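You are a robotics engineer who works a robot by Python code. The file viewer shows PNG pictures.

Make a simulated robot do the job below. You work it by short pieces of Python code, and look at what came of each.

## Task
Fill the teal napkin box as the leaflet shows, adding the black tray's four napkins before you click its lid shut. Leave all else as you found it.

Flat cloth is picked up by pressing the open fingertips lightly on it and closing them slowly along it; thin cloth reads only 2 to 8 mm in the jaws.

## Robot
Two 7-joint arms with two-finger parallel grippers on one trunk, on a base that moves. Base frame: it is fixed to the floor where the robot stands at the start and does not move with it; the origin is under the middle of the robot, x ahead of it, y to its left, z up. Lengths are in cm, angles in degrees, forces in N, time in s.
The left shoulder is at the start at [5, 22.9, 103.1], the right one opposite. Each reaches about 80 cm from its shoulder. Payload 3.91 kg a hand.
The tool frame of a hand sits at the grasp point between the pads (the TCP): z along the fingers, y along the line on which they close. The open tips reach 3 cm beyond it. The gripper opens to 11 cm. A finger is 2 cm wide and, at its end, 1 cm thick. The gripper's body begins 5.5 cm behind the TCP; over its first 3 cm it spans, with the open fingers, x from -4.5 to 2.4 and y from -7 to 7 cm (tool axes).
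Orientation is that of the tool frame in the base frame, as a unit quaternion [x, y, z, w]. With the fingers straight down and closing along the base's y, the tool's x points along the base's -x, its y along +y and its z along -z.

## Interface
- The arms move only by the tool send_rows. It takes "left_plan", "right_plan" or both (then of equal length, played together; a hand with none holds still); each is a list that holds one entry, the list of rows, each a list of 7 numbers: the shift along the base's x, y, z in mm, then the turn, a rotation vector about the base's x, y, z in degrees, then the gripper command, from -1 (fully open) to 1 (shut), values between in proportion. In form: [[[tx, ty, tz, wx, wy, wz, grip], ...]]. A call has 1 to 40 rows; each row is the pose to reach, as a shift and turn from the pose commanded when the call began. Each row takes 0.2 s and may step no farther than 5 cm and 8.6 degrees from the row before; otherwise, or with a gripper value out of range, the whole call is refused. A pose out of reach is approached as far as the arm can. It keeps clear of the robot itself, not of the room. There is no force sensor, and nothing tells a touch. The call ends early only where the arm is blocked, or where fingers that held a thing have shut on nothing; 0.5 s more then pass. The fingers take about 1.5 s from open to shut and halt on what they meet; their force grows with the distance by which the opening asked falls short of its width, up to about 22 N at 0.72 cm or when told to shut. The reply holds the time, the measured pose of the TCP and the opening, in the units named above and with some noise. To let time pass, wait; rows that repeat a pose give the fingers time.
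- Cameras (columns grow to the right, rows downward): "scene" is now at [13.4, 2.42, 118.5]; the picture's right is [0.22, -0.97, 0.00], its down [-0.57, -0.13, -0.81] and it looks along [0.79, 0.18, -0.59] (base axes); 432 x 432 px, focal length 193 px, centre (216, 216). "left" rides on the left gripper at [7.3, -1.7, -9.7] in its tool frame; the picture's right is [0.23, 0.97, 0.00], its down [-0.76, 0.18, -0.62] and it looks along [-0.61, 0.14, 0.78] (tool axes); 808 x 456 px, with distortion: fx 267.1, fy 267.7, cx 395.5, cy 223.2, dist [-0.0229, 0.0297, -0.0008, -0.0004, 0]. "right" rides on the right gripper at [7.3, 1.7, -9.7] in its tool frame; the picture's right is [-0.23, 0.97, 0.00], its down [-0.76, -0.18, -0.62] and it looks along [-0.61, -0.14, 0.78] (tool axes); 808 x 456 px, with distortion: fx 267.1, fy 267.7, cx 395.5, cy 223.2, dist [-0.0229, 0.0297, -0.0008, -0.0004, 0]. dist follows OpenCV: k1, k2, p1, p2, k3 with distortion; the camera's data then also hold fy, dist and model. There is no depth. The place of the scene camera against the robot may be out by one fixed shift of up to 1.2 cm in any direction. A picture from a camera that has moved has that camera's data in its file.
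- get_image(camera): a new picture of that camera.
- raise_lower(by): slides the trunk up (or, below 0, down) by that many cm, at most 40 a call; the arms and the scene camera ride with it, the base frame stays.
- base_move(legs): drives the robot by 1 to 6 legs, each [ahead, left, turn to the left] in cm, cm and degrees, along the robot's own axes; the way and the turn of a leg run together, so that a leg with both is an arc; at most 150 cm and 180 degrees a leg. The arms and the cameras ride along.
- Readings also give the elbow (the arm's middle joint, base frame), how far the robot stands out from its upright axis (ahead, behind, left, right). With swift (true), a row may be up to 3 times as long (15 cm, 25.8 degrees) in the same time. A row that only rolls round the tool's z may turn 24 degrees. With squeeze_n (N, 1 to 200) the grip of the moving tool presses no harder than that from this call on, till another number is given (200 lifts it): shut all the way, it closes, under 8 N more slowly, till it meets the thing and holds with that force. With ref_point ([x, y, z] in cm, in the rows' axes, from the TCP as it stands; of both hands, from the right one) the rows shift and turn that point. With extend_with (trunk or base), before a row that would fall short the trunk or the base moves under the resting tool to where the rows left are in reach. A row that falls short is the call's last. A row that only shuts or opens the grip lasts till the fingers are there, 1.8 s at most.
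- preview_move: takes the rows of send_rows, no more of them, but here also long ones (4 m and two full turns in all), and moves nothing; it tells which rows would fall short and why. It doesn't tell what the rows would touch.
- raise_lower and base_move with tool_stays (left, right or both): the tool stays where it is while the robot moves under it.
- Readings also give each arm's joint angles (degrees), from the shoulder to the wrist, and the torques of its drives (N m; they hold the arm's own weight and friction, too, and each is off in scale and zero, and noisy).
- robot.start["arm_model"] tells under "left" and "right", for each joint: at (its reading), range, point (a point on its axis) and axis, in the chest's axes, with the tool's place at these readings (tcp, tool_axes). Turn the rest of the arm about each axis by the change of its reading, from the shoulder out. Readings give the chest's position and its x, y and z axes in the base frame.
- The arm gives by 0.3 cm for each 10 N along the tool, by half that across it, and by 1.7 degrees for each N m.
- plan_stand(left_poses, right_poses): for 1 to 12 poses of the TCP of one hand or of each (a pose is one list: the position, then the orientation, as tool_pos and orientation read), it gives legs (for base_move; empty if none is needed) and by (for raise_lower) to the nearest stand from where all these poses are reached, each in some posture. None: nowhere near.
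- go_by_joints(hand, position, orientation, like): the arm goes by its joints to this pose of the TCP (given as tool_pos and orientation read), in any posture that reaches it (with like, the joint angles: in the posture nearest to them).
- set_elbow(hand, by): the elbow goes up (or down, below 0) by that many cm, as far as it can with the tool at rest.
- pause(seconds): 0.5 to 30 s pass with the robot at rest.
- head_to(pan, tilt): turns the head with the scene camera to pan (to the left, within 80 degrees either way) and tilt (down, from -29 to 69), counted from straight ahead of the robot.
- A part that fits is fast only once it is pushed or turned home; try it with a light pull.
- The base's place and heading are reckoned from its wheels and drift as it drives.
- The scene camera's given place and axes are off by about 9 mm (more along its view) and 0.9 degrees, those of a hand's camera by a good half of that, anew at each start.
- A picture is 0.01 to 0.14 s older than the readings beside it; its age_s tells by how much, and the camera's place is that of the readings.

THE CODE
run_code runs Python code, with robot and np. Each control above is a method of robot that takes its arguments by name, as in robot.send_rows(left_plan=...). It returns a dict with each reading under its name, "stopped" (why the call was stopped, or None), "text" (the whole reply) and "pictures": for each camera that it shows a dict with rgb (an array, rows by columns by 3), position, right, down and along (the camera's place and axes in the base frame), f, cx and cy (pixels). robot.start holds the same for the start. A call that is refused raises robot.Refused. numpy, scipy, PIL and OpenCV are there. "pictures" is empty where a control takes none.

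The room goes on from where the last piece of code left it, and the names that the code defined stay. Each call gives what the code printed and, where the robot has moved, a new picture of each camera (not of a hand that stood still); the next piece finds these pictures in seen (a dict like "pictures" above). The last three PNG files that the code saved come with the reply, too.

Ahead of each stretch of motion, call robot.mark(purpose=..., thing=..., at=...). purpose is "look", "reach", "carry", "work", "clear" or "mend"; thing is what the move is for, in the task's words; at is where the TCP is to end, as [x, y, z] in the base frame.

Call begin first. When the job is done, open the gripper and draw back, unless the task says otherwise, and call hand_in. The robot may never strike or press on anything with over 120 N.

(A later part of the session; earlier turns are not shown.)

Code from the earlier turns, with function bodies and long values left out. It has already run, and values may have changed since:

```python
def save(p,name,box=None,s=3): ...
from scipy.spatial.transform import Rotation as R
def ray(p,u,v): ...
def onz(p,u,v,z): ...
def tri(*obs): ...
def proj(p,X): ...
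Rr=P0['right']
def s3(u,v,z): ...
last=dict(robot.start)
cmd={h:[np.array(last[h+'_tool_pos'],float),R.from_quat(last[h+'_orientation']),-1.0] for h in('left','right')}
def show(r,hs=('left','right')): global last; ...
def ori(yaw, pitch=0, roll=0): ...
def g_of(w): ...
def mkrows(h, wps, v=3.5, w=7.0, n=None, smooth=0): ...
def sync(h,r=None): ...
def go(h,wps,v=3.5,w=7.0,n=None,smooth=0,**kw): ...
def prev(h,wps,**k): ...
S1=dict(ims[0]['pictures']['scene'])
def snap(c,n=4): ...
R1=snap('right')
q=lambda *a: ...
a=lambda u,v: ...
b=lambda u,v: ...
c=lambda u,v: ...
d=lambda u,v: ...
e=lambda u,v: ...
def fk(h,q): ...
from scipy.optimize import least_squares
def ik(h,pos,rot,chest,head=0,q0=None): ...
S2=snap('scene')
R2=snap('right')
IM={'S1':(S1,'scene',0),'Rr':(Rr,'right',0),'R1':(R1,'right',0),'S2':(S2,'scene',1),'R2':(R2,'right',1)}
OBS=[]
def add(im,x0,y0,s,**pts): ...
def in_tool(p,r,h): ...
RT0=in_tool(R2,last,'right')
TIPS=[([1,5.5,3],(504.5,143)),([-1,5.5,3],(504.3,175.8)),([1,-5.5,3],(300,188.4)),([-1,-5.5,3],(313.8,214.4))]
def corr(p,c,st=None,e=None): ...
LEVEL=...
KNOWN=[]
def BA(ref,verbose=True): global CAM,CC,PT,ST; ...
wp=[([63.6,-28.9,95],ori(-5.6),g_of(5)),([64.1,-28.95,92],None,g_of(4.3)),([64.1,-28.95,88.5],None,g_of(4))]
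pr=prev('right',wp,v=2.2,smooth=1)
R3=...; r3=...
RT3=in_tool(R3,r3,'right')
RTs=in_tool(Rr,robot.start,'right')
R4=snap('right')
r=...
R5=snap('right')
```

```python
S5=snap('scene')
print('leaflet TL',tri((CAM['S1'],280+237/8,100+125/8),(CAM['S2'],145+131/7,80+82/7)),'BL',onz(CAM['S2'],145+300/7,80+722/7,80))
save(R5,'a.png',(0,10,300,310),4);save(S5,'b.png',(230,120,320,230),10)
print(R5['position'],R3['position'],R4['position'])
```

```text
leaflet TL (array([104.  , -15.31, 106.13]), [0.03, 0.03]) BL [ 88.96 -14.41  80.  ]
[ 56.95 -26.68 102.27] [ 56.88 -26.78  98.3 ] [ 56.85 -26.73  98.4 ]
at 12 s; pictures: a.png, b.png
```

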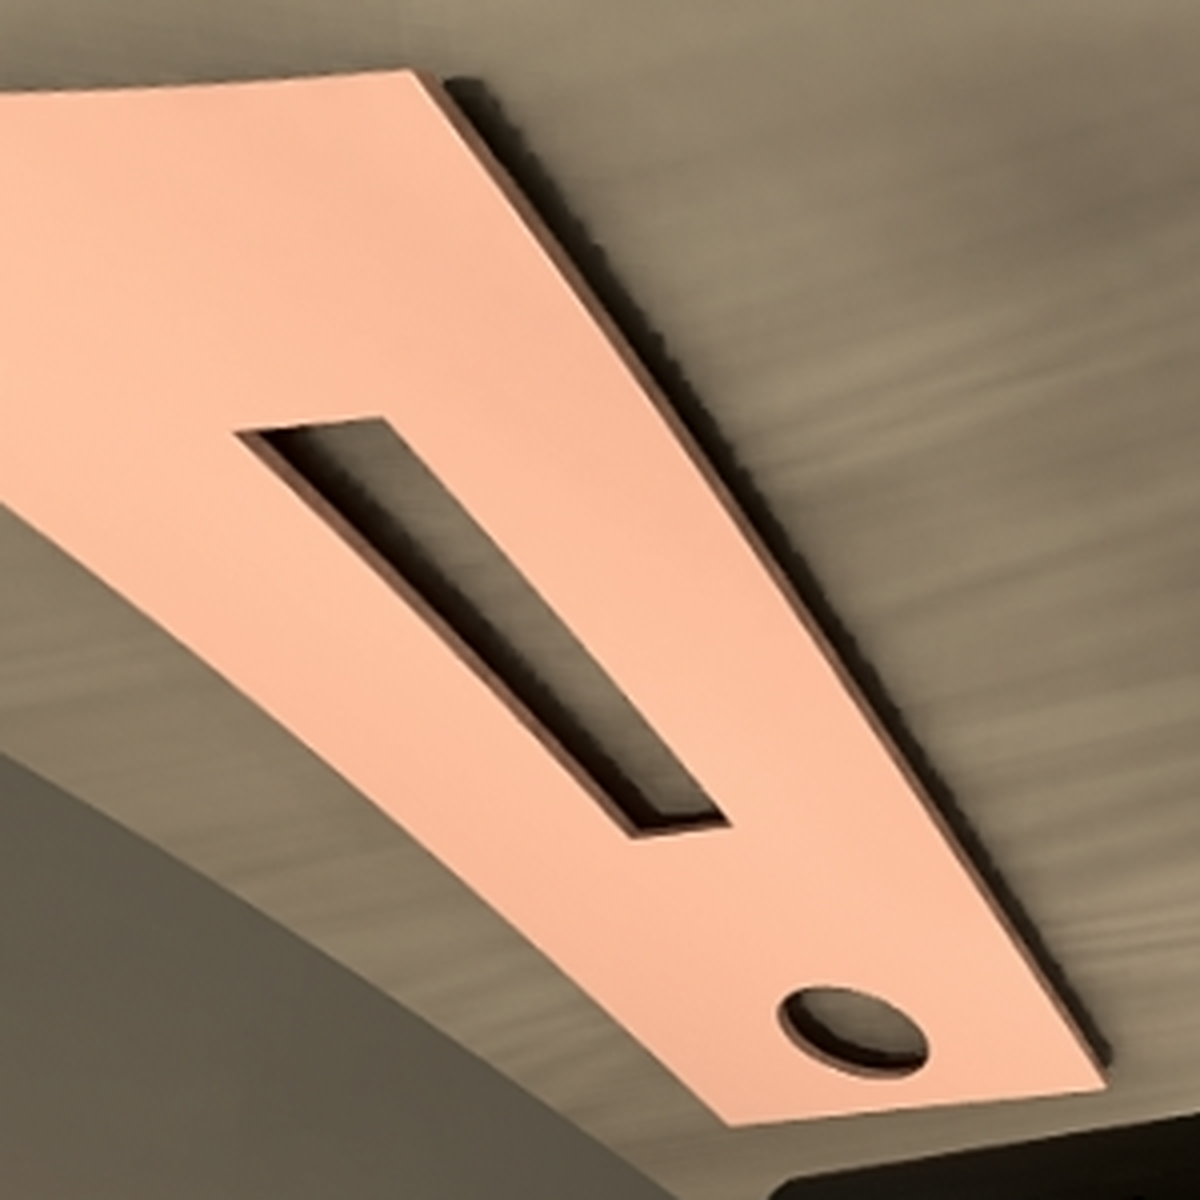

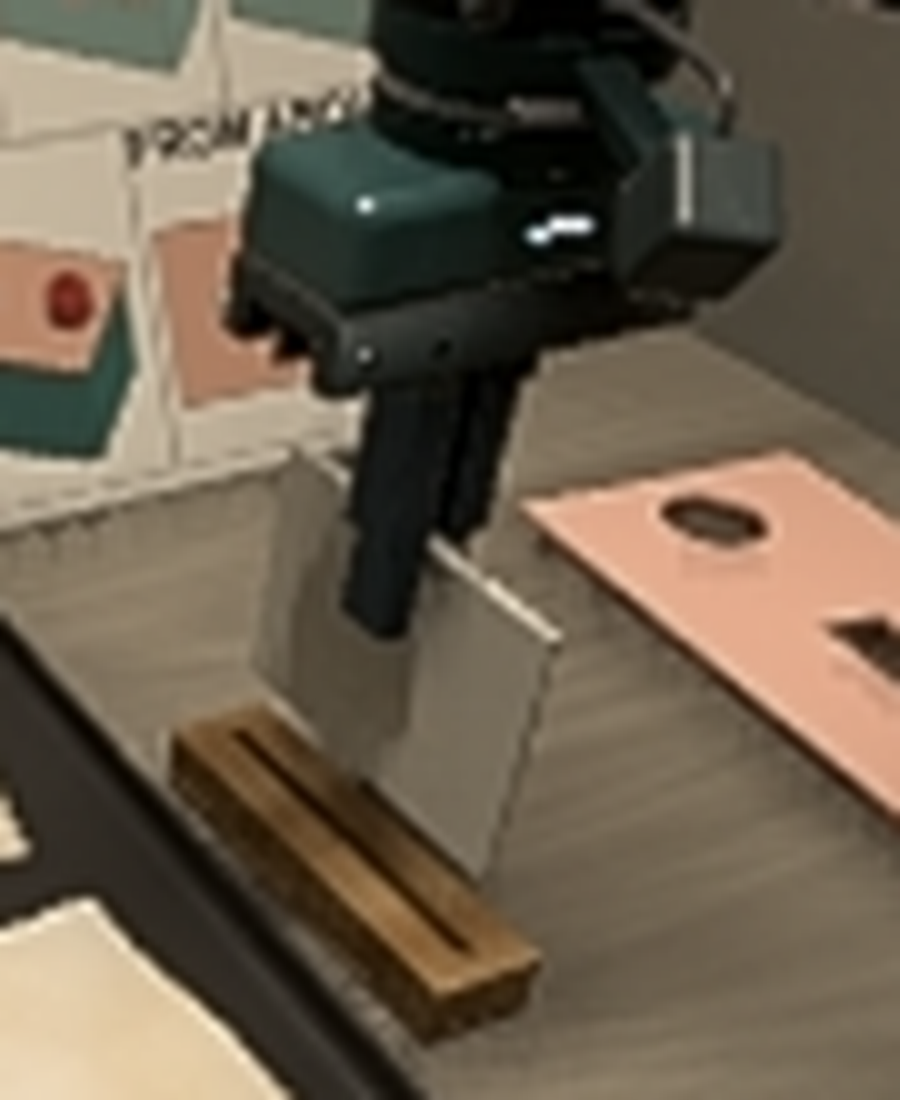

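```python
IM['R5']=(R5,'right',1)
add('R5',0,10,4,lidnl=(412,69),lidfl=(1106,1088),lidfr=(729,1126),slnr=(232,432),slnl=(384,416),slfl=(735,827),slfr=(634,839))
add('R5',250,0,3,NRfr=(745,381),FRnr=(763,469),FRfr=(702,747))
add('S2',235,155,10,lidfr=(738,100))
RT0['position']=np.array([7.26,1.68,-9.72]);RT0['right']=np.array([-0.2265,0.974,0]);RT0['along']=np.array([-0.607,-0.1412,0.782]);RT0['down']=np.cross(RT0['along'],RT0['right'])
BA(1)
def circ(P):
    A=np.c_[2*P[:,:2],np.ones(len(P))];s=np.linalg.lstsq(A,(P[:,:2]**2).sum(1),rcond=None)[0];return s[:2],np.sqrt(s[2]+s[:2]@s[:2])
zl=PT['lidnl'][2]
print('\nhole',circ(np.array([onz(CAM['R5'],u/4,10+v/4,zl) for u,v in [(777,1015),(825,986),(880,999),(931,1050),(885,1081),(820,1062)]])))
print(robot.plan_stand(right_poses=[[100,10.5,85]+q(-97),[78,24,87]+q(-121),[73,15,90]+q(-31)]))
print(robot.plan_stand(left_poses=[[100,10.5,85]+q(-97),[78,24,87]+q(-121)]))
```

```text
cam {'scene': array([-0.19,  0.15, -1.52, -0.26,  0.25, -0.16]), 'right': array([-0.13,  0.18,  0.12,  0.24, -0.54,  0.3 ]), 'left': array([-0., -0., -0.,  0.,  0., -0.])} stands {0: array([-0.35,  0.02, -0.28])}
S1 rms 0.39 [-0.02 -0.02  0.01  0.01 -0.06  0.01] []
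Rr rms 0.44 [-0.04 -0.02  0.03  0.04 -0.01  0.  ] []
R1 rms 0.37 [ 0.01 -0.01 -0.    0.03 -0.    0.01] []
S2 rms 0.39 [ 0.02  0.02 -0.02 -0.01  0.07 -0.01] []
R2 rms 0.26 [-0.06 -0.02 -0.01  0.01 -0.05 -0.01] []
R3 rms 0.18 [ 0.03  0.05 -0.02 -0.04 -0.04  0.04] []
R5 rms 0.28 [ 0.04  0.02  0.02 -0.03  0.1  -0.02] []
tips [ 0.52 -1.42  0.33  1.22 -0.91 -1.23  0.45  1.13]
FLfl [83.31 -3.13 79.99]; FLfr [ 82.28 -11.24  80.66]; FLnl [72.03 -2.91 80.56]; FLnr [ 71.82 -11.1   80.45]; FRfl [ 82.8  -16.49  80.23]; FRfr [ 80.29 -24.39  80.46]; FRnl [ 72.08 -13.3   80.19]; FRnr [ 69.69 -21.16  80.2 ]; NLfl [69.76 -2.52 80.12]; NLfr [ 67.94 -10.54  80.15]; NLnl [59.01 -0.06 80.2 ]; NLnr [56.98 -8.08 80.55]; NRfl [ 66.9  -13.23  80.42]; NRfr [ 66.72 -21.5   80.59]; NRnl [ 55.77 -13.14  80.08]; NRnr [ 55.65 -21.37  80.16]; bLb [95.92 13.72 79.81]; bLbt [104.93  12.66  84.42]; bLft [95.82 13.52 84.36]; bRb [95.32  8.56 79.81]; bRft [95.46  8.43 84.33]; cap [57.36 18.12 92.04]; divf [ 69.77 -29.85  88.08]; divn [ 58.27 -28.72  88.07]; lidfl [ 77.09 -49.47  81.05]; lidfr [ 74.65 -61.82  81.19]; lidnl [ 52.3  -44.75  81.05]; lidnr [ 49.92 -57.33  81.06]; slfl [ 65.37 -52.33  81.05]; slfr [ 64.89 -55.04  81.03]; slnl [ 55.81 -50.52  81.06]; slnr [ 55.29 -53.25  81.09]; stfl [ 71.21 -27.79  81.72]; stnl [ 57.27 -26.39  81.73]; stnr [ 56.92 -29.94  81.73]; 
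hole (array([ 72.62, -55.1 ]), np.float64(2.0638261770810833))
{'stopped': None, 'text': 'legs: [[7.5, 0.0, 0.0], [0.0, 0.0, 60.0]]\nby: 0.0', 'legs': [[7.5, 0.0, 0.0], [0.0, 0.0, 60.0]], 'by': 0.0, 'pictures': {}}
{'stopped': None, 'text': 'legs: [[7.5, -7.5, 0.0], [0.0, 0.0, -60.0]]\nby: 0.0', 'legs': [[7.5, -7.5, 0.0], [0.0, 0.0, -60.0]], 'by': 0.0, 'pictures': {}}
at 12 s; pictures: scene
```

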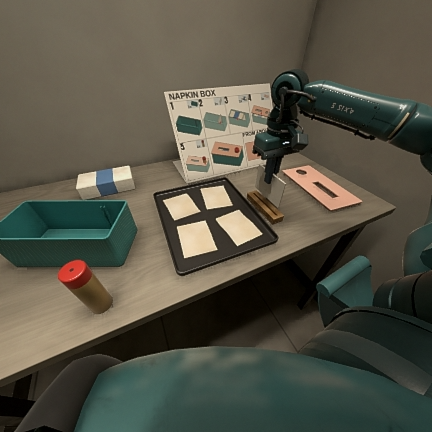

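```python
robot.mark(purpose='carry',thing='divider',at=[73,15,100.5])
r=robot.raise_lower(by=8);show(r,('right',))
r=robot.base_move(legs=[[8.0,1.15,28.5]]);show(r);print(r['robot x, y, heading'],r['chest position'])
sync('left');sync('right')
S6=snap('scene');R6=snap('right');save(S6,'a.png',s=3)
```

```text
t 13.2 stopped None
right [64.07, -28.89, 100.5] y [0.094, 0.996, -0.002] z [-0.0, -0.002, -1.0] w 0.32 q [110.2, 72.5, -99.5, 98.6, -82.7, 98.7, -148.7] tq [6.92, -3.27, 5.01, -1.32, 0.18, 0.07, -0.08] elb [36.41, -40.11, 114.82]
t 15.1 stopped None
left [47.29, 65.79, 105.84] y [-0.491, 0.871, 0.001] z [0.001, 0.002, -1.0] w 11.01 q [-24.9, 124.8, 30.0, 103.7, 120.6, -83.4, 28.3] tq [8.61, 7.45, 5.31, -3.26, -0.06, -0.04, 0.05] elb [17.45, 63.57, 127.26]
right [85.81, 0.51, 100.43] y [-0.412, 0.911, -0.0] z [0.002, 0.0, -1.0] w 0.32 q [110.2, 72.5, -99.5, 98.6, -82.6, 98.8, -148.7] tq [6.66, -2.96, 4.87, -0.53, 0.12, -0.2, -0.1] elb [67.42, -22.47, 114.67]
[28.38, 14.98, 29.6] [28.39, 14.71, 111.25]
at 15 s; pictures: scene, right, left, a.png
```

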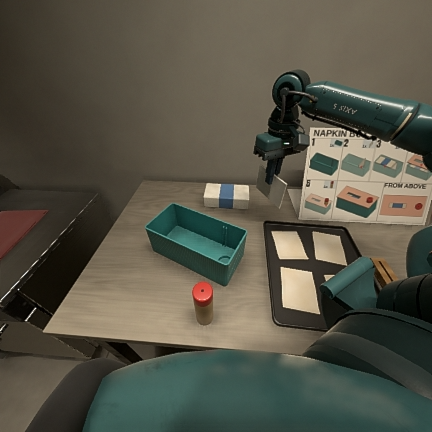

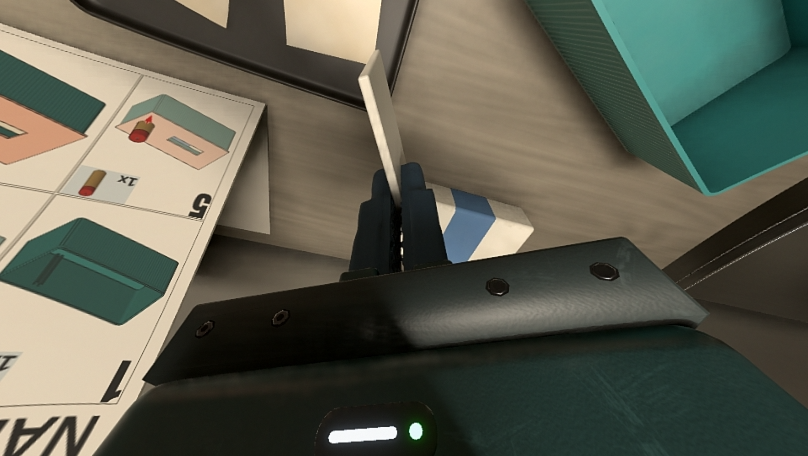

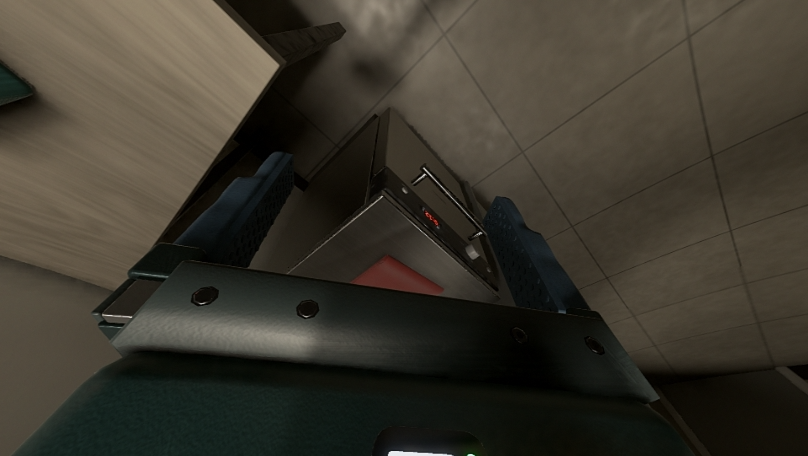

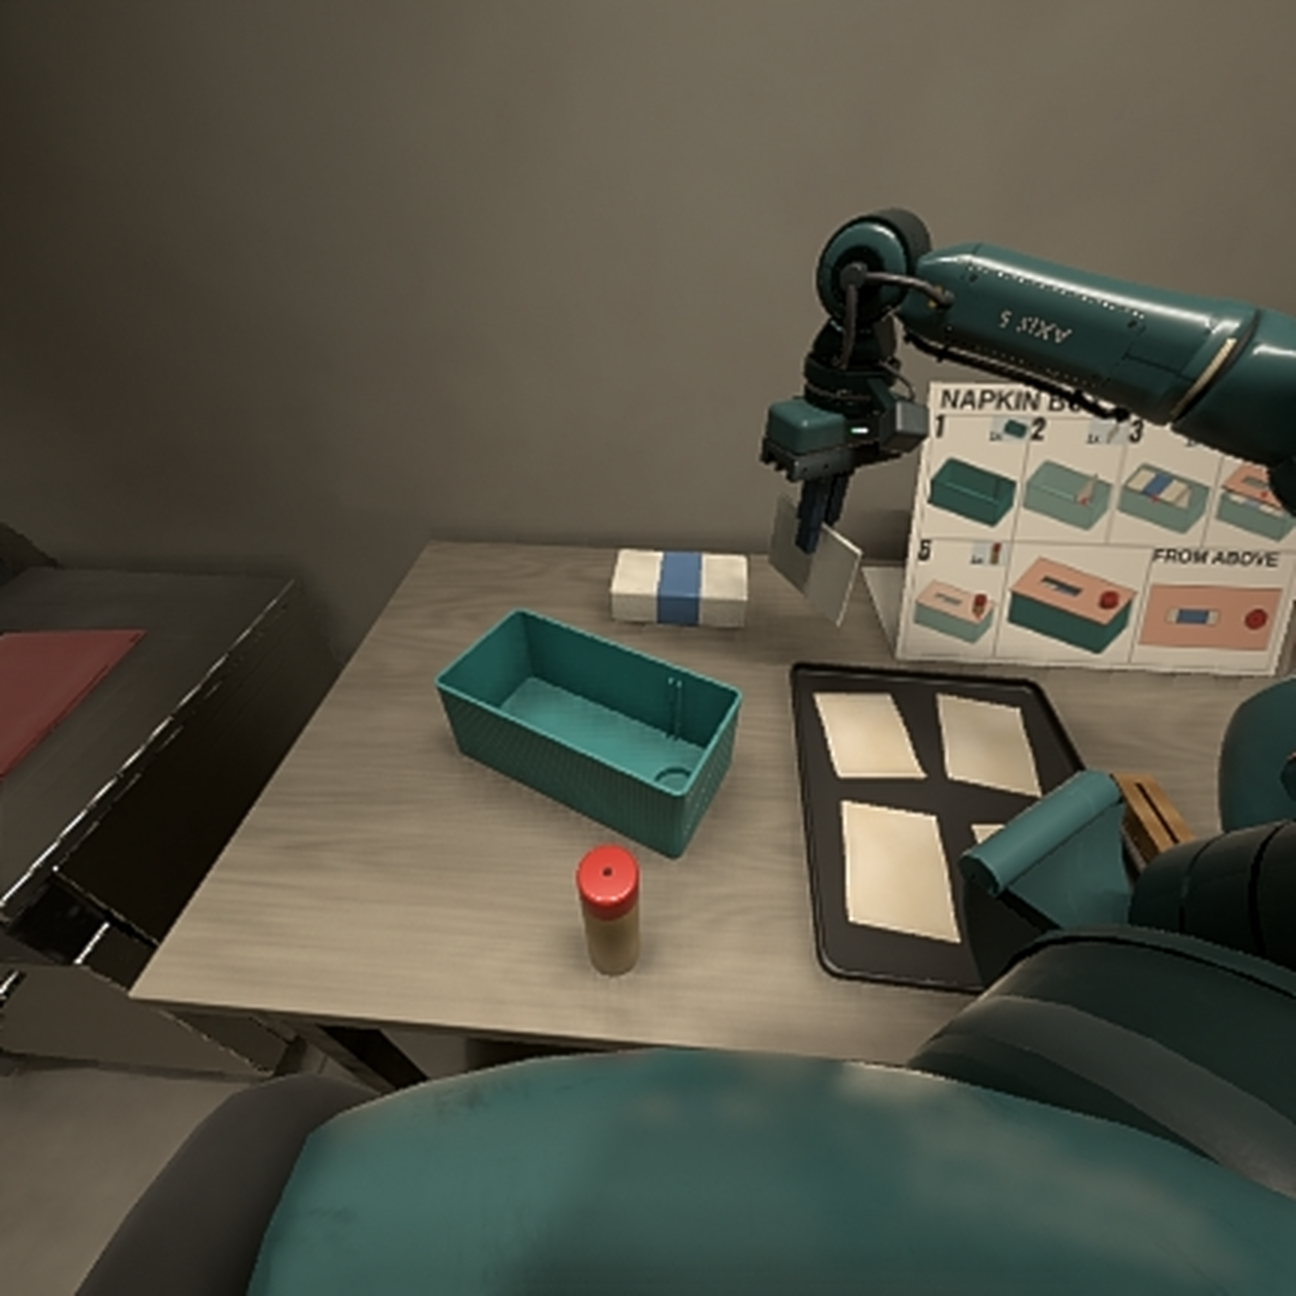

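```python
save(S6,'a.png',(140,175,260,300),10);save(S6,'b.png',(255,215,365,325),10);save(R6,'c.png',(420,0,808,280),4)
```

```text
at 15 s; pictures: a.png, b.png, c.png
```

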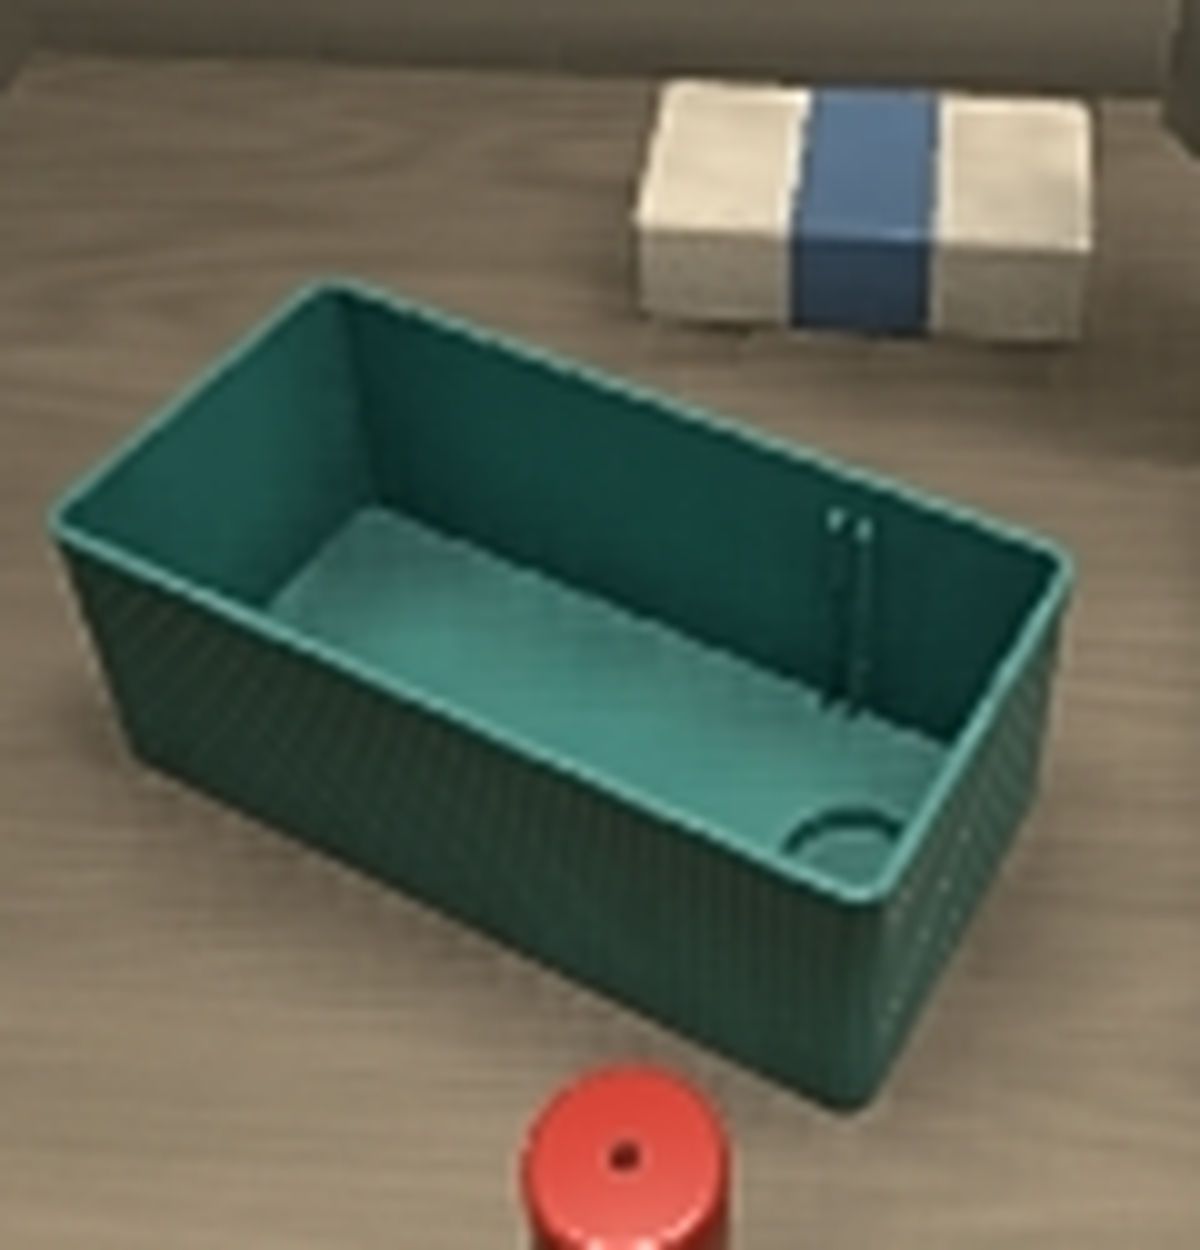

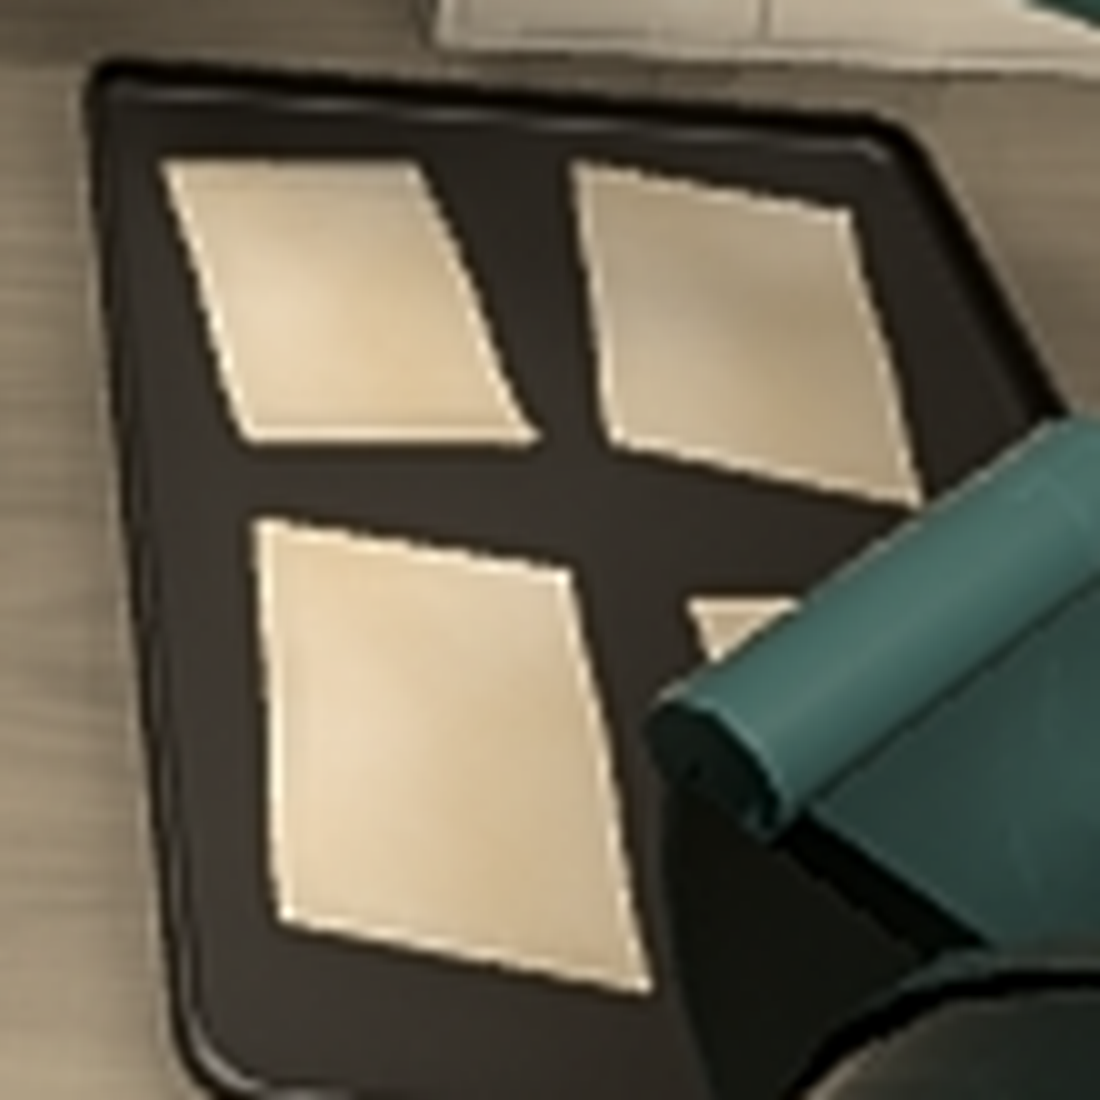

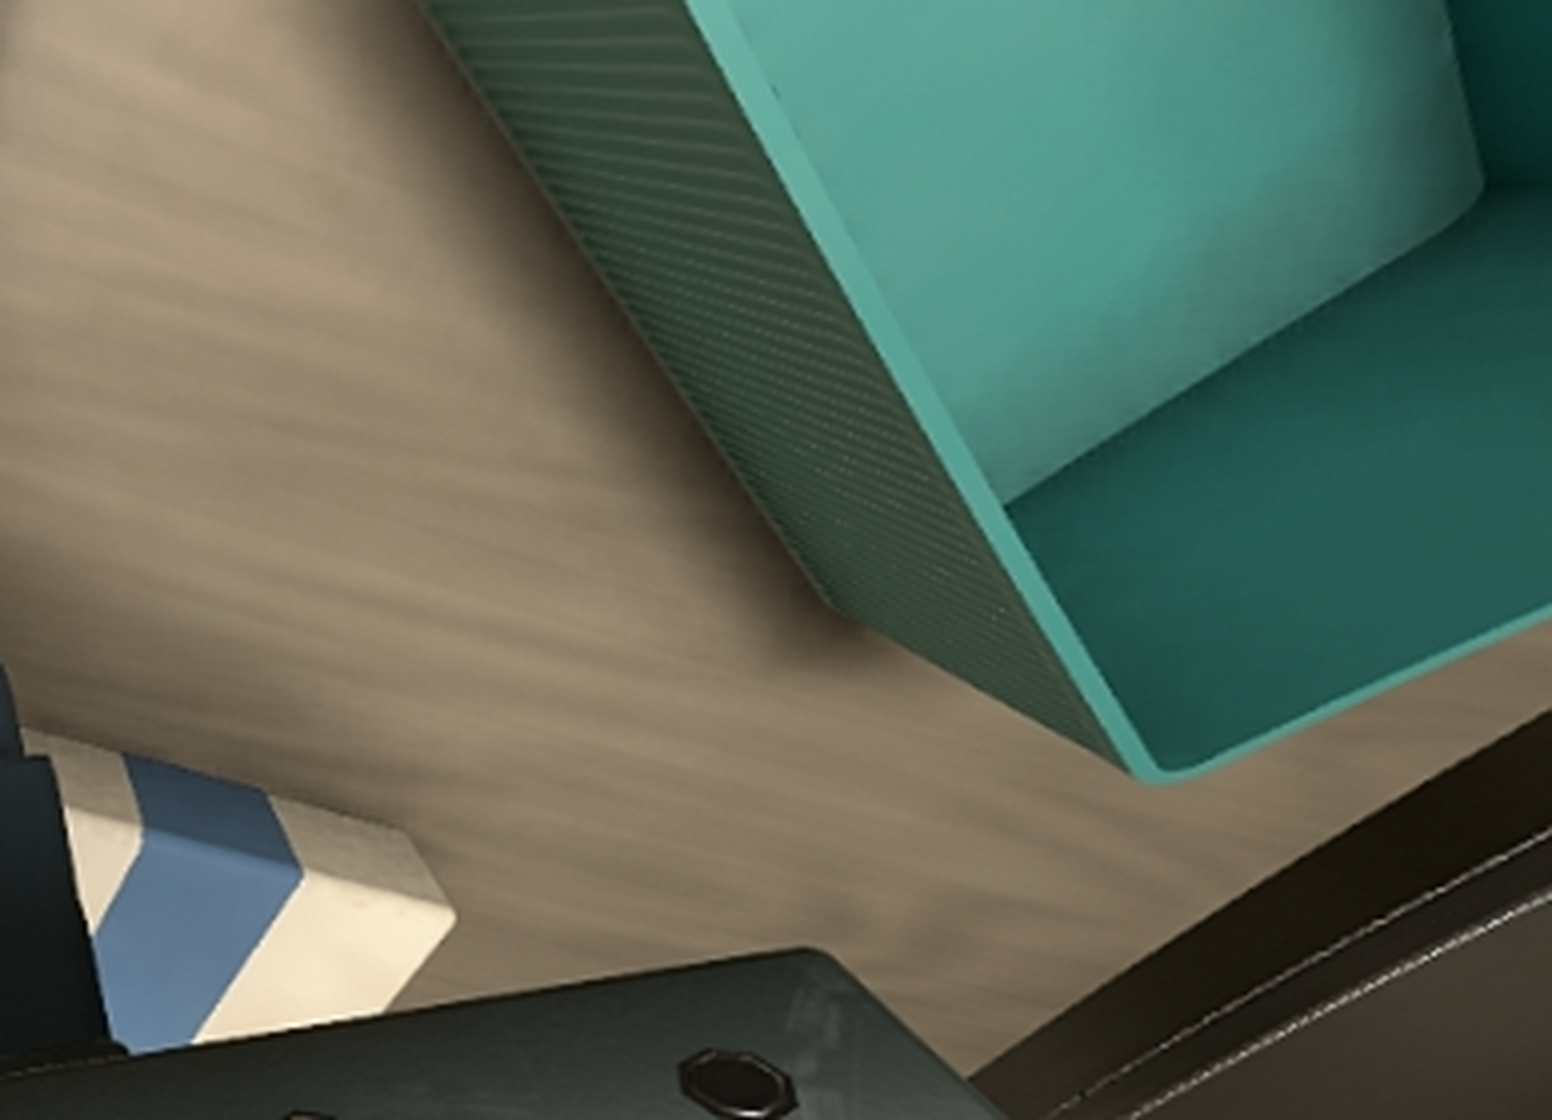

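```python
IM['S6']=(S6,'scene',2);IM['R6']=(R6,'right',2)
add('S6',140,175,10,cap=(625,1156),bLft=(792,229),bRft=(935,237),bLbt=(811,86),bLb=(789,327),bRb=(927,335),ribL=(836,517),ribR=(864,529),cFL=(328,284),cFR=(1066,562),cNR=(868,897),cNL=(57,522))
add('S6',255,215,10,FLfl=(160,160),FLfr=(416,160),FLnr=(545,441),FLnl=(245,441),FRfl=(571,160),FRfr=(849,213),FRnr=(922,508),FRnl=(609,441),NLfl=(252,518),NLfr=(570,569),NLnr=(653,995),NLnl=(279,920),NRfl=(687,599))
add('S2',0,155,8,ribL=(808,415),ribR=(834,415),cFL=(205,375),cFR=(1009,372),cNR=(855,665))
add('S1',160,145,10,ribL=(666,324),ribR=(684,333),cFL=(350,169),cFR=(818,342),cNR=(595,458),cNL=(128,254))
add('R6',420,0,4,bRb=(122,754),bLb=(268,792),bRft=(143,840),bLft=(304,878))
add('R6',0,0,1,FLfr=(287,44.5),FRfl=(227,28.5))
LEVEL+=[['cFL','cFR','cNR','cNL'],['ribL','ribR']]
BA(2)
cs=np.array([PT[k] for k in('cNR','cFR','cFL','cNL')]);ctr=cs.mean(0);ul=(cs[2]+cs[3]-cs[0]-cs[1])/2;us=(cs[1]+cs[2]-cs[0]-cs[3])/2
print('\nctr',ctr,np.linalg.norm(ul),np.degrees(np.arctan2(ul[1],ul[0]))-90,np.linalg.norm(us),np.degrees(np.arctan2(us[1],us[0])))
ul/=np.linalg.norm(ul);gl=((PT['ribL']+PT['ribR'])/2-ctr)@ul;print(gl,ctr+gl*ul)
RT=corr(RT0,CC['right'])
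def ony(p,u,v,y):
    o,d=ray(p,u,v);return o+d*(y-o[1])/d[1]
print('div in tool',onz(RT,250+340/3,229/3,0.55),onz(RT,250+383/3,151/3,8.4),onz(RT,250+324/3,233/3,0.55),onz(RT,250+356/3,225/3,0.55),onz(RT,250+425/3,550/3,0.55))
```

```text
cam {'scene': array([-0.11, -0.08, -1.43, -0.3 ,  0.22,  0.06]), 'right': array([-0.17,  0.22,  0.03,  0.27, -0.45,  0.48]), 'left': array([-0.,  0.,  0., -0.,  0.,  0.])} stands {0: array([-0.22,  0.33,  0.23]), 1: array([-0.03,  0.31,  0.54])}
S1 rms 0.37 [-0.   -0.01 -0.01  0.02 -0.01 -0.03] []
Rr rms 0.46 [-0.07  0.01  0.02  0.   -0.04 -0.  ] []
R1 rms 0.4 [ 0.05 -0.05  0.01  0.06  0.04  0.01] []
S2 rms 0.38 [ 0.03  0.02 -0.01 -0.    0.06 -0.02] []
R2 rms 0.28 [-0.07 -0.01 -0.    0.   -0.05  0.01] []
R3 rms 0.23 [ 0.06  0.07 -0.08 -0.09 -0.03  0.05] []
R5 rms 0.36 [ 0.04  0.05 -0.   -0.01  0.11 -0.01] []
S6 rms 0.25 [-0.03 -0.01  0.01 -0.02 -0.04  0.05] []
R6 rms 0.28 [-0.03 -0.03  0.05  0.03 -0.03 -0.03] []
tips [-0.21 -1.63 -0.27  0.74 -0.12 -1.15  1.15  1.04]
FLfl [83.31 -2.37 80.35]; FLfr [ 82.91 -10.57  80.63]; FLnl [72.1  -2.21 80.88]; FLnr [ 71.89 -10.44  80.84]; FRfl [ 82.76 -15.69  80.67]; FRfr [ 80.49 -23.55  80.69]; FRnl [ 72.19 -12.6   80.52]; FRnr [ 69.89 -20.42  80.48]; NLfl [69.82 -1.86 80.47]; NLfr [68.06 -9.88 80.48]; NLnl [58.94  0.48 80.74]; NLnr [57.11 -7.48 80.9 ]; NRfl [ 67.05 -12.55  80.72]; NRfr [ 66.94 -20.78  80.86]; NRnl [ 55.85 -12.47  80.56]; NRnr [ 55.92 -20.73  80.43]; bLb [95.57 14.39 80.32]; bLbt [104.64  13.45  84.85]; bLft [95.7  14.33 84.76]; bRb [95.04  9.23 80.32]; bRft [95.3   9.19 84.73]; cFL [86.65 28.76 89.74]; cFR [74.74  7.79 89.74]; cNL [76.49 34.41 89.73]; cNR [64.6  13.5  89.74]; cap [57.29 18.49 92.4 ]; divf [ 70.03 -29.09  88.3 ]; divn [ 58.57 -28.05  88.28]; lidfl [ 77.47 -48.54  81.22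]; lidfr [ 74.46 -59.52  82.05]; lidnl [ 52.77 -44.04  81.23]; lidnr [ 50.49 -56.54  81.22]; ribL [77.81 13.61 88.32]; ribR [77.35 12.89 88.32]; slfl [ 65.83 -51.46  81.22]; slfr [ 65.37 -54.15  81.2 ]; slnl [ 56.3  -49.74  81.23]; slnr [ 55.81 -52.45  81.24]; stfl [ 71.45 -27.    81.97]; stnl [ 57.57 -25.72  81.98]; stnr [ 57.25 -29.26  81.97]; 
ctr [75.62 21.11 89.74] 24.083190695127747 -29.602891049576435 11.62625163217346 -29.234054261022564
-5.867477508616101 [72.72 16.01 89.74]
div in tool [ 5.7  -0.03  0.55] [5.71 0.05 8.4 ] [ 5.71 -0.23  0.55] [5.7  0.16 0.55] [ 1.38 -0.12  0.55]
at 15 s; pictures: none, as the robot has not moved
```

```python
OBS[:]=[o for o in OBS if not(o[1]=='lidfr' and o[0]=='S2')]
MT=np.array([RT0['right'],RT0['down'],RT0['along']]).T
def toolpose(p):
    M=np.array([p['right'],p['down'],p['along']]).T;Rt=R.from_matrix(M@np.linalg.inv(MT));return p['position']-Rt.apply(RT0['position']),Rt
def tp(p):
    x,Rt=toolpose(p);m=Rt.as_matrix();print('tool',x,'yaw %.2f'%np.degrees(np.arctan2(-m[1,0],-m[0,0])),'z',m[:,2].round(4).tolist(),'cmd',cmd['right'][0]);return x,Rt
x,Rt=tp(R6);cmd['right'][0]=x;cmd['right'][1]=Rt
wp=[([74.2,14.3,100.5],ori(-26),None),([72.7,16.0,99.3],ori(-29.5),None)]
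pr=prev('right',wp,v=2.5,w=6)
if 'every row' in pr['text']:
    robot.mark(purpose='carry',thing='divider',at=[72.7,16.0,89])
    r=go('right',wp,v=2.5,w=6)
    R7=snap('right');S7=snap('scene');tp(R7);save(R7,'a.png',s=2);save(R7,'b.png',(330,10,450,110),10);save(S7,'c.png',(140,160,270,300),8)
```

```text
tool [ 85.82   0.6  100.5 ] yaw 24.30 z [0.001, -0.0016, -1.0] cmd [ 85.81   0.51 100.43]
every row is in reach
t 18.2 stopped None
right [72.9, 16.1, 99.3] y [0.495, 0.869, 0.003] z [-0.001, 0.004, -1.0] w 0.32 q [110.5, 53.5, -100.3, 117.6, -76.5, 89.9, -57.9] tq [6.87, -2.56, 4.5, -1.45, 0.16, -0.11, -0.12] elb [72.07, -13.97, 117.81]
tool [72.9  16.08 99.26] yaw -29.80 z [0.002, 0.0045, -1.0] cmd [72.7 16.  99.3]
at 18 s; pictures: scene, right, a.png, b.png, c.png
```

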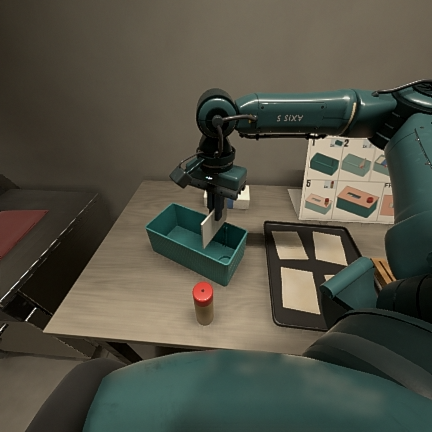

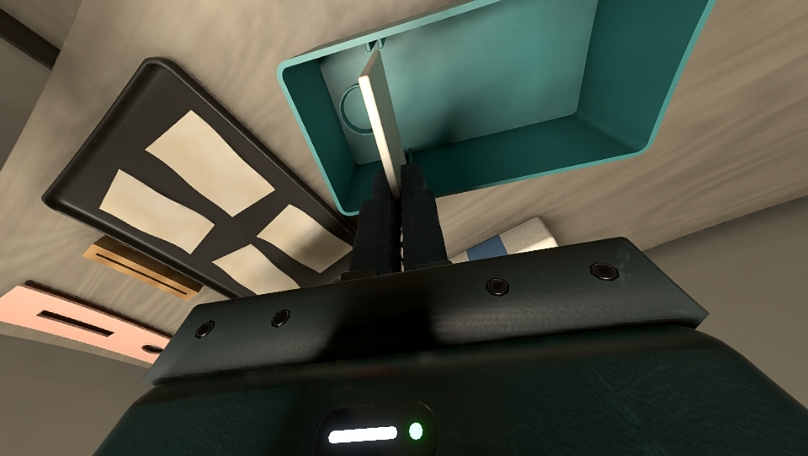

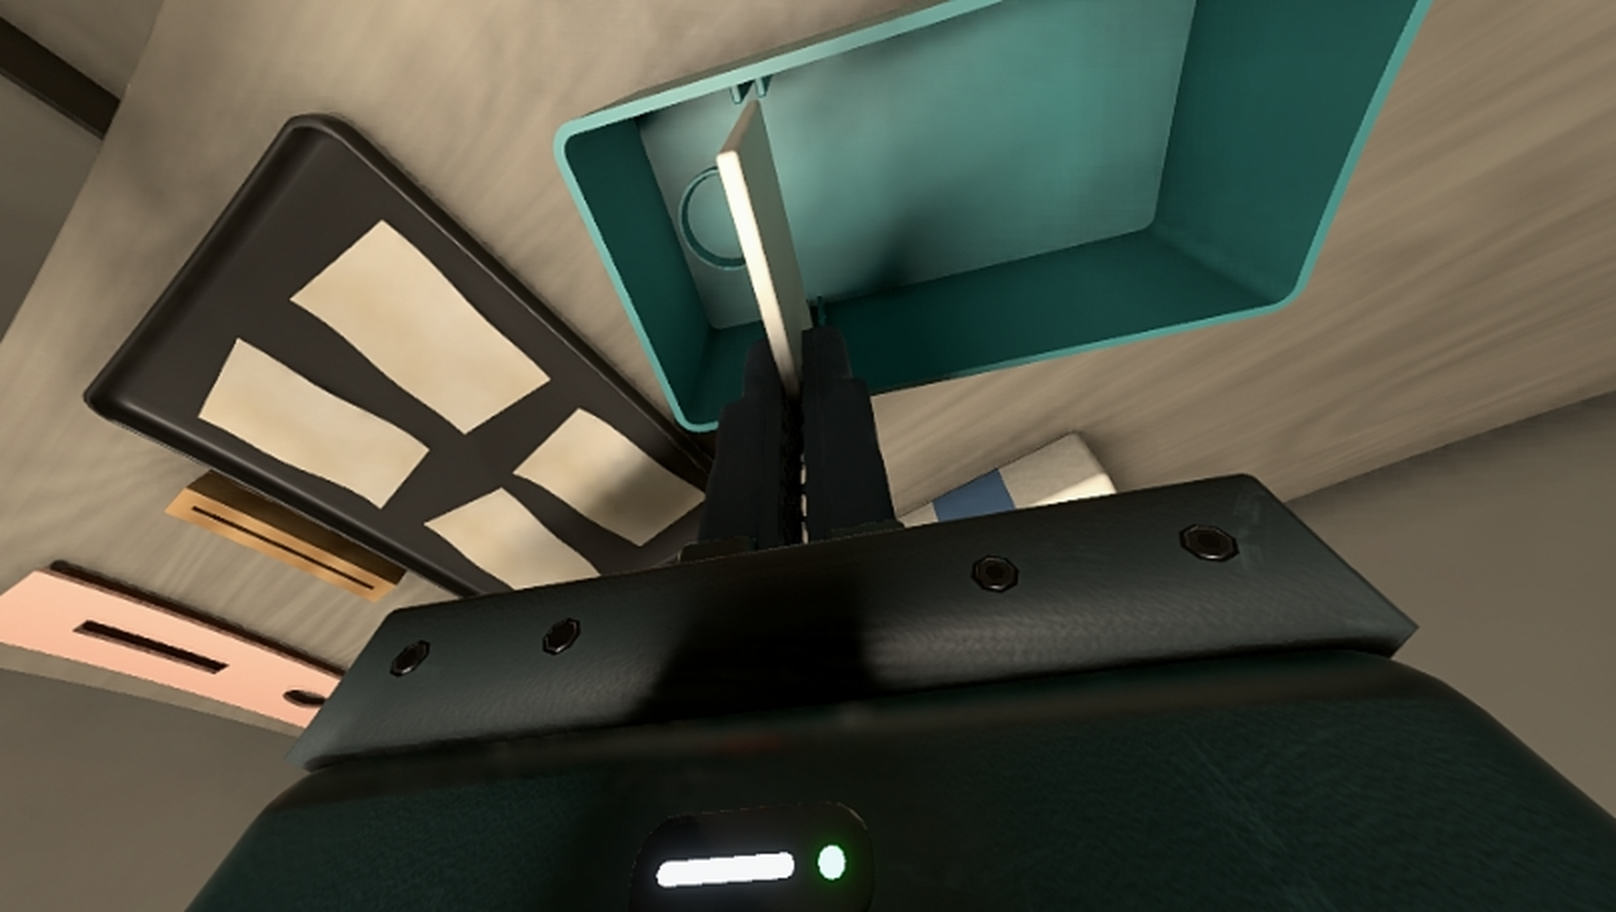

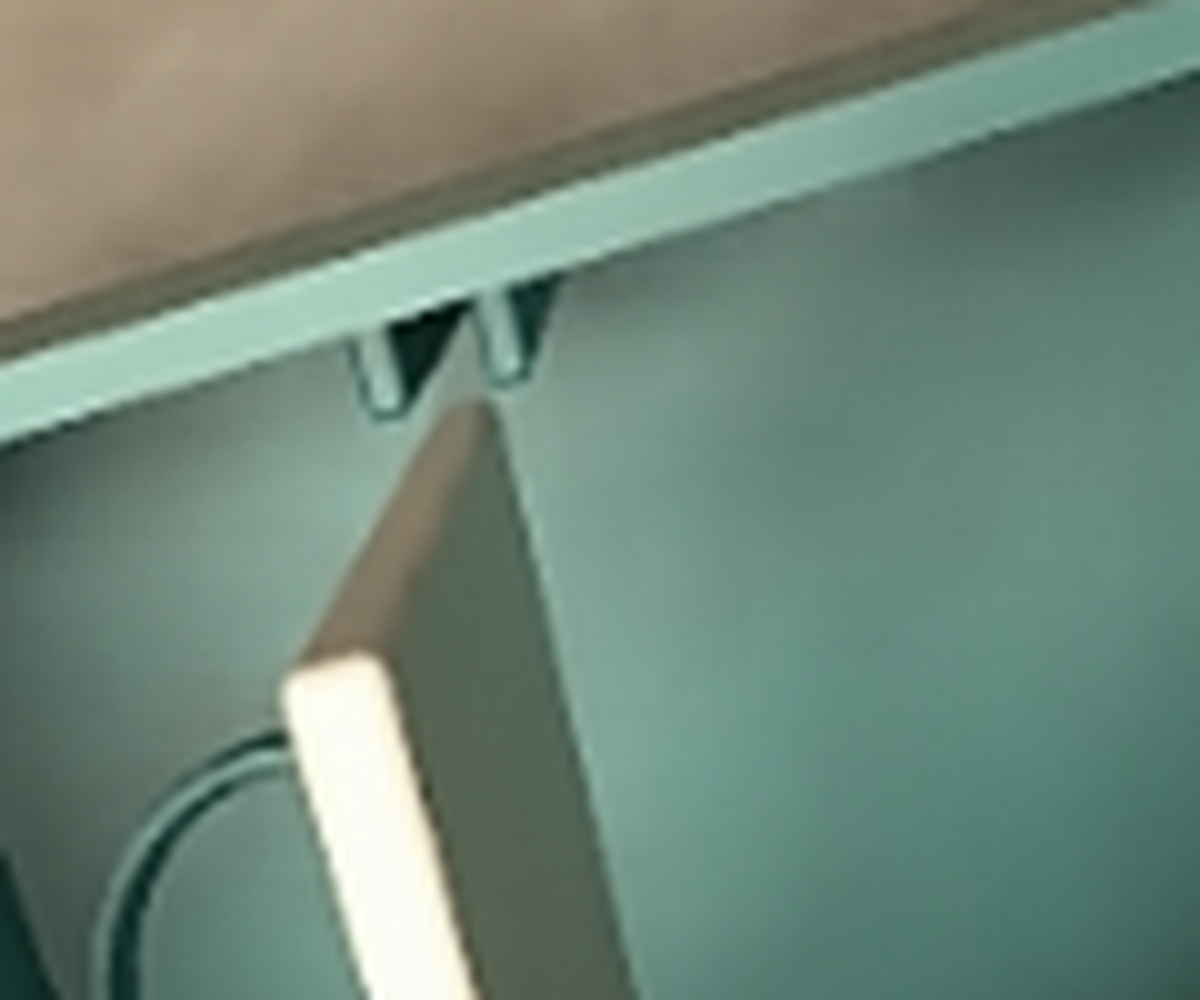

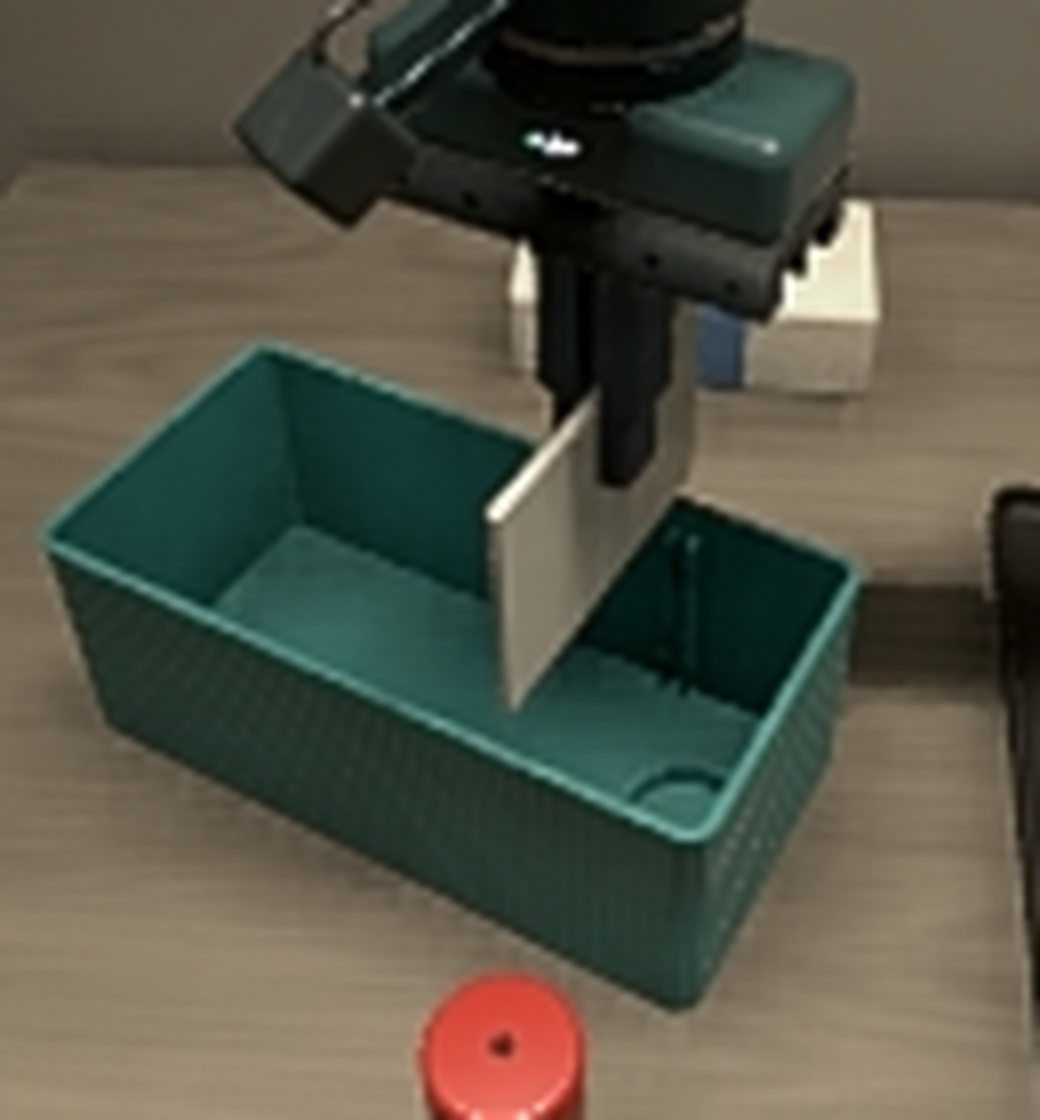

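```python
IM['R7']=(R7,'right',2)
add('R7',0,0,2,NLnl=(383,220),NLnr=(289,298),NLfr=(465,434),NLfl=(551,379),NRnl=(237,338),NRnr=(198,416),NRfr=(381,508),NRfl=(430,451),FLnl=(580,408),FLnr=(513,472),FLfr=(640,546),FRnl=(501,488),FRnr=(424,523),stnl=(187,488),stnr=(164,511),stfl=(398,583),lidnl=(36,570),slnr=(73,631),slnl=(88,619),slfl=(229,665),slfr=(217,673),bLb=(997,468),bRb=(931,502),cNR=(565,132),cFR=(690,428),cFL=(1290,301))
BA(2,False)
from scipy.ndimage import map_coordinates,gaussian_filter
def edgepts(p,A,B,sign,n=12,hw=4,ch=None):
    # A,B pixel ends; finds the step of given sign along the left normal (-dy,dx)
    g=p['rgb'].astype(float);g=g.mean(2) if ch is None else g@np.array(ch,float);g=gaussian_filter(g,0.6)
    A=np.array(A,float);B=np.array(B,float);t=(B-A)/np.linalg.norm(B-A);nn=np.array([-t[1],t[0]]);ss=np.arange(-hw,hw,0.05);out=[]
    for a in np.linspace(0,1,n):
        c=A+a*(B-A);pr=np.mean([map_coordinates(g,[(c[1]+k*t[1]+ss*nn[1]-.5),(c[0]+k*t[0]+ss*nn[0]-.5)],order=3) for k in(-1,0,1)],0)
        dd=np.gradient(pr);i=np.argmax(dd*sign if sign else abs(dd));out.append(c+ss[i]*nn)
    return np.array(out)
C7=CAM['R7'];zr=PT['cNR'][2];print('rim z',zr,'rib',PT['ribL'],PT['ribR'])
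def frame(yaw): a=np.radians(yaw);return np.array([np.cos(a),np.sin(a),0]),np.array([-np.sin(a),np.cos(a),0])
us,ul=frame(-29.5);O=np.array([72.7,16.0,0])
def loc(X): X=np.atleast_2d(X)-O;return np.c_[X@us,X@ul,X[:,2]]
for nm,A,B in [('near',(296,60),(465,7.5)),('right',(284,85),(335,202)),('far',(450,194),(630,156)),('left',(654,135),(707,10))]:
    for sg in(1,-1):
        e=edgepts(C7,A,B,sg,hw=6,ch=[-1,1,0.5]);W=loc([onz(C7,u,v,zr) for u,v in e])
        k=0 if nm in('near','far') else 1;c=np.polyfit(W[:,1-k],W[:,k],1);print(nm,sg,'slope deg %.2f off %.2f res %.2f'%(np.degrees(c[0]),c[1],np.std(np.polyval(c,W[:,1-k])-W[:,k])))
print('near ribs',loc([onz(C7,330+u/10,10+v/10,PT['ribL'][2]) for u,v in[(389,415),(512,382),(370,340),(492,300)]]),'far ribs',loc([PT['ribL'],PT['ribR']]))
x,Rt=toolpose(R7)
print('div',loc([onz(C7,330+33.1,10+66.3,x[2]-.55)]),loc([onz(C7,330+47.4,10+40.1,x[2]-8.4)]),'tool',loc(x),loc(x+Rt.apply([0,0,8.4])))
CS=corr(S7,CC['scene'])
print([ (loc(t[0]),t[1]) for t in (tri((C7,377.4,50.1),(CS,140+512/8,160+713/8)),tri((C7,363.1,76.3),(CS,140+494/8,160+518/8)))])
```

```text
cam {'scene': array([-0.14,  0.08, -1.57, -0.24,  0.12, -0.02]), 'right': array([-0.2 ,  0.16,  0.13,  0.14, -0.33,  0.39]), 'left': array([-0.,  0., -0.,  0.,  0.,  0.])} stands {0: array([-0.44,  0.14,  0.23]), 1: array([-0.09,  0.14,  0.56])}
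S1 rms 0.39 [-0.02 -0.03  0.    0.03 -0.05 -0.04] []
Rr rms 0.47 [-0.04 -0.01  0.01  0.04 -0.01  0.01] []
R1 rms 0.43 [ 0.01 -0.02  0.01  0.05 -0.01  0.01] []
S2 rms 0.44 [ 0.05  0.04 -0.01 -0.02  0.07 -0.  ] [('cNR', 1.3)]
R2 rms 0.29 [-0.08 -0.01 -0.04  0.02 -0.05  0.02] []
R3 rms 0.2 [ 0.06  0.07 -0.02 -0.04  0.    0.07] []
R5 rms 0.31 [ 0.05  0.03  0.02 -0.04  0.11 -0.01] []
S6 rms 0.34 [-0.03 -0.01  0.   -0.02 -0.01  0.04] []
R6 rms 0.21 [-0.03 -0.03  0.05  0.02 -0.02 -0.04] []
R7 rms 0.44 [-0.01  0.   -0.01 -0.04 -0.04 -0.05] []
tips [ 0.82 -1.55  0.54  1.03 -0.82 -1.21  0.55  1.16]
rim z 89.60473026418263 rib [77.56 13.69 88.35] [77.1  12.97 88.35]
near 1 slope deg -0.19 off -6.30 res 0.00
near -1 slope deg -0.19 off -5.94 res 0.00
right 1 slope deg 0.21 off -6.26 res 0.00
right -1 slope deg 0.19 off -6.63 res 0.01
far 1 slope deg -1.32 off 6.05 res 0.10
far -1 slope deg 0.67 off 5.94 res 0.07
left 1 slope deg 0.13 off 18.08 res 0.00
left -1 slope deg 0.18 off 18.45 res 0.00
near ribs [[-5.4  -0.53 88.35]
 [-5.38  0.3  88.35]
 [-5.81 -0.53 88.35]
 [-5.83  0.3  88.35]] far ribs [[ 5.37  0.38 88.35]
 [ 5.33 -0.47 88.35]]
div [[-5.55  0.12 98.71]] [[-5.53  0.22 90.86]] tool [[ 0.14  0.17 99.26]] [[ 0.14  0.21 90.86]]
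[(array([[-5.46,  0.14, 90.69]]), [0.09, 0.09]), (array([[-5.56,  0.13, 98.76]]), [0.01, 0.01])]
at 18 s; pictures: none, as the robot has not moved
```

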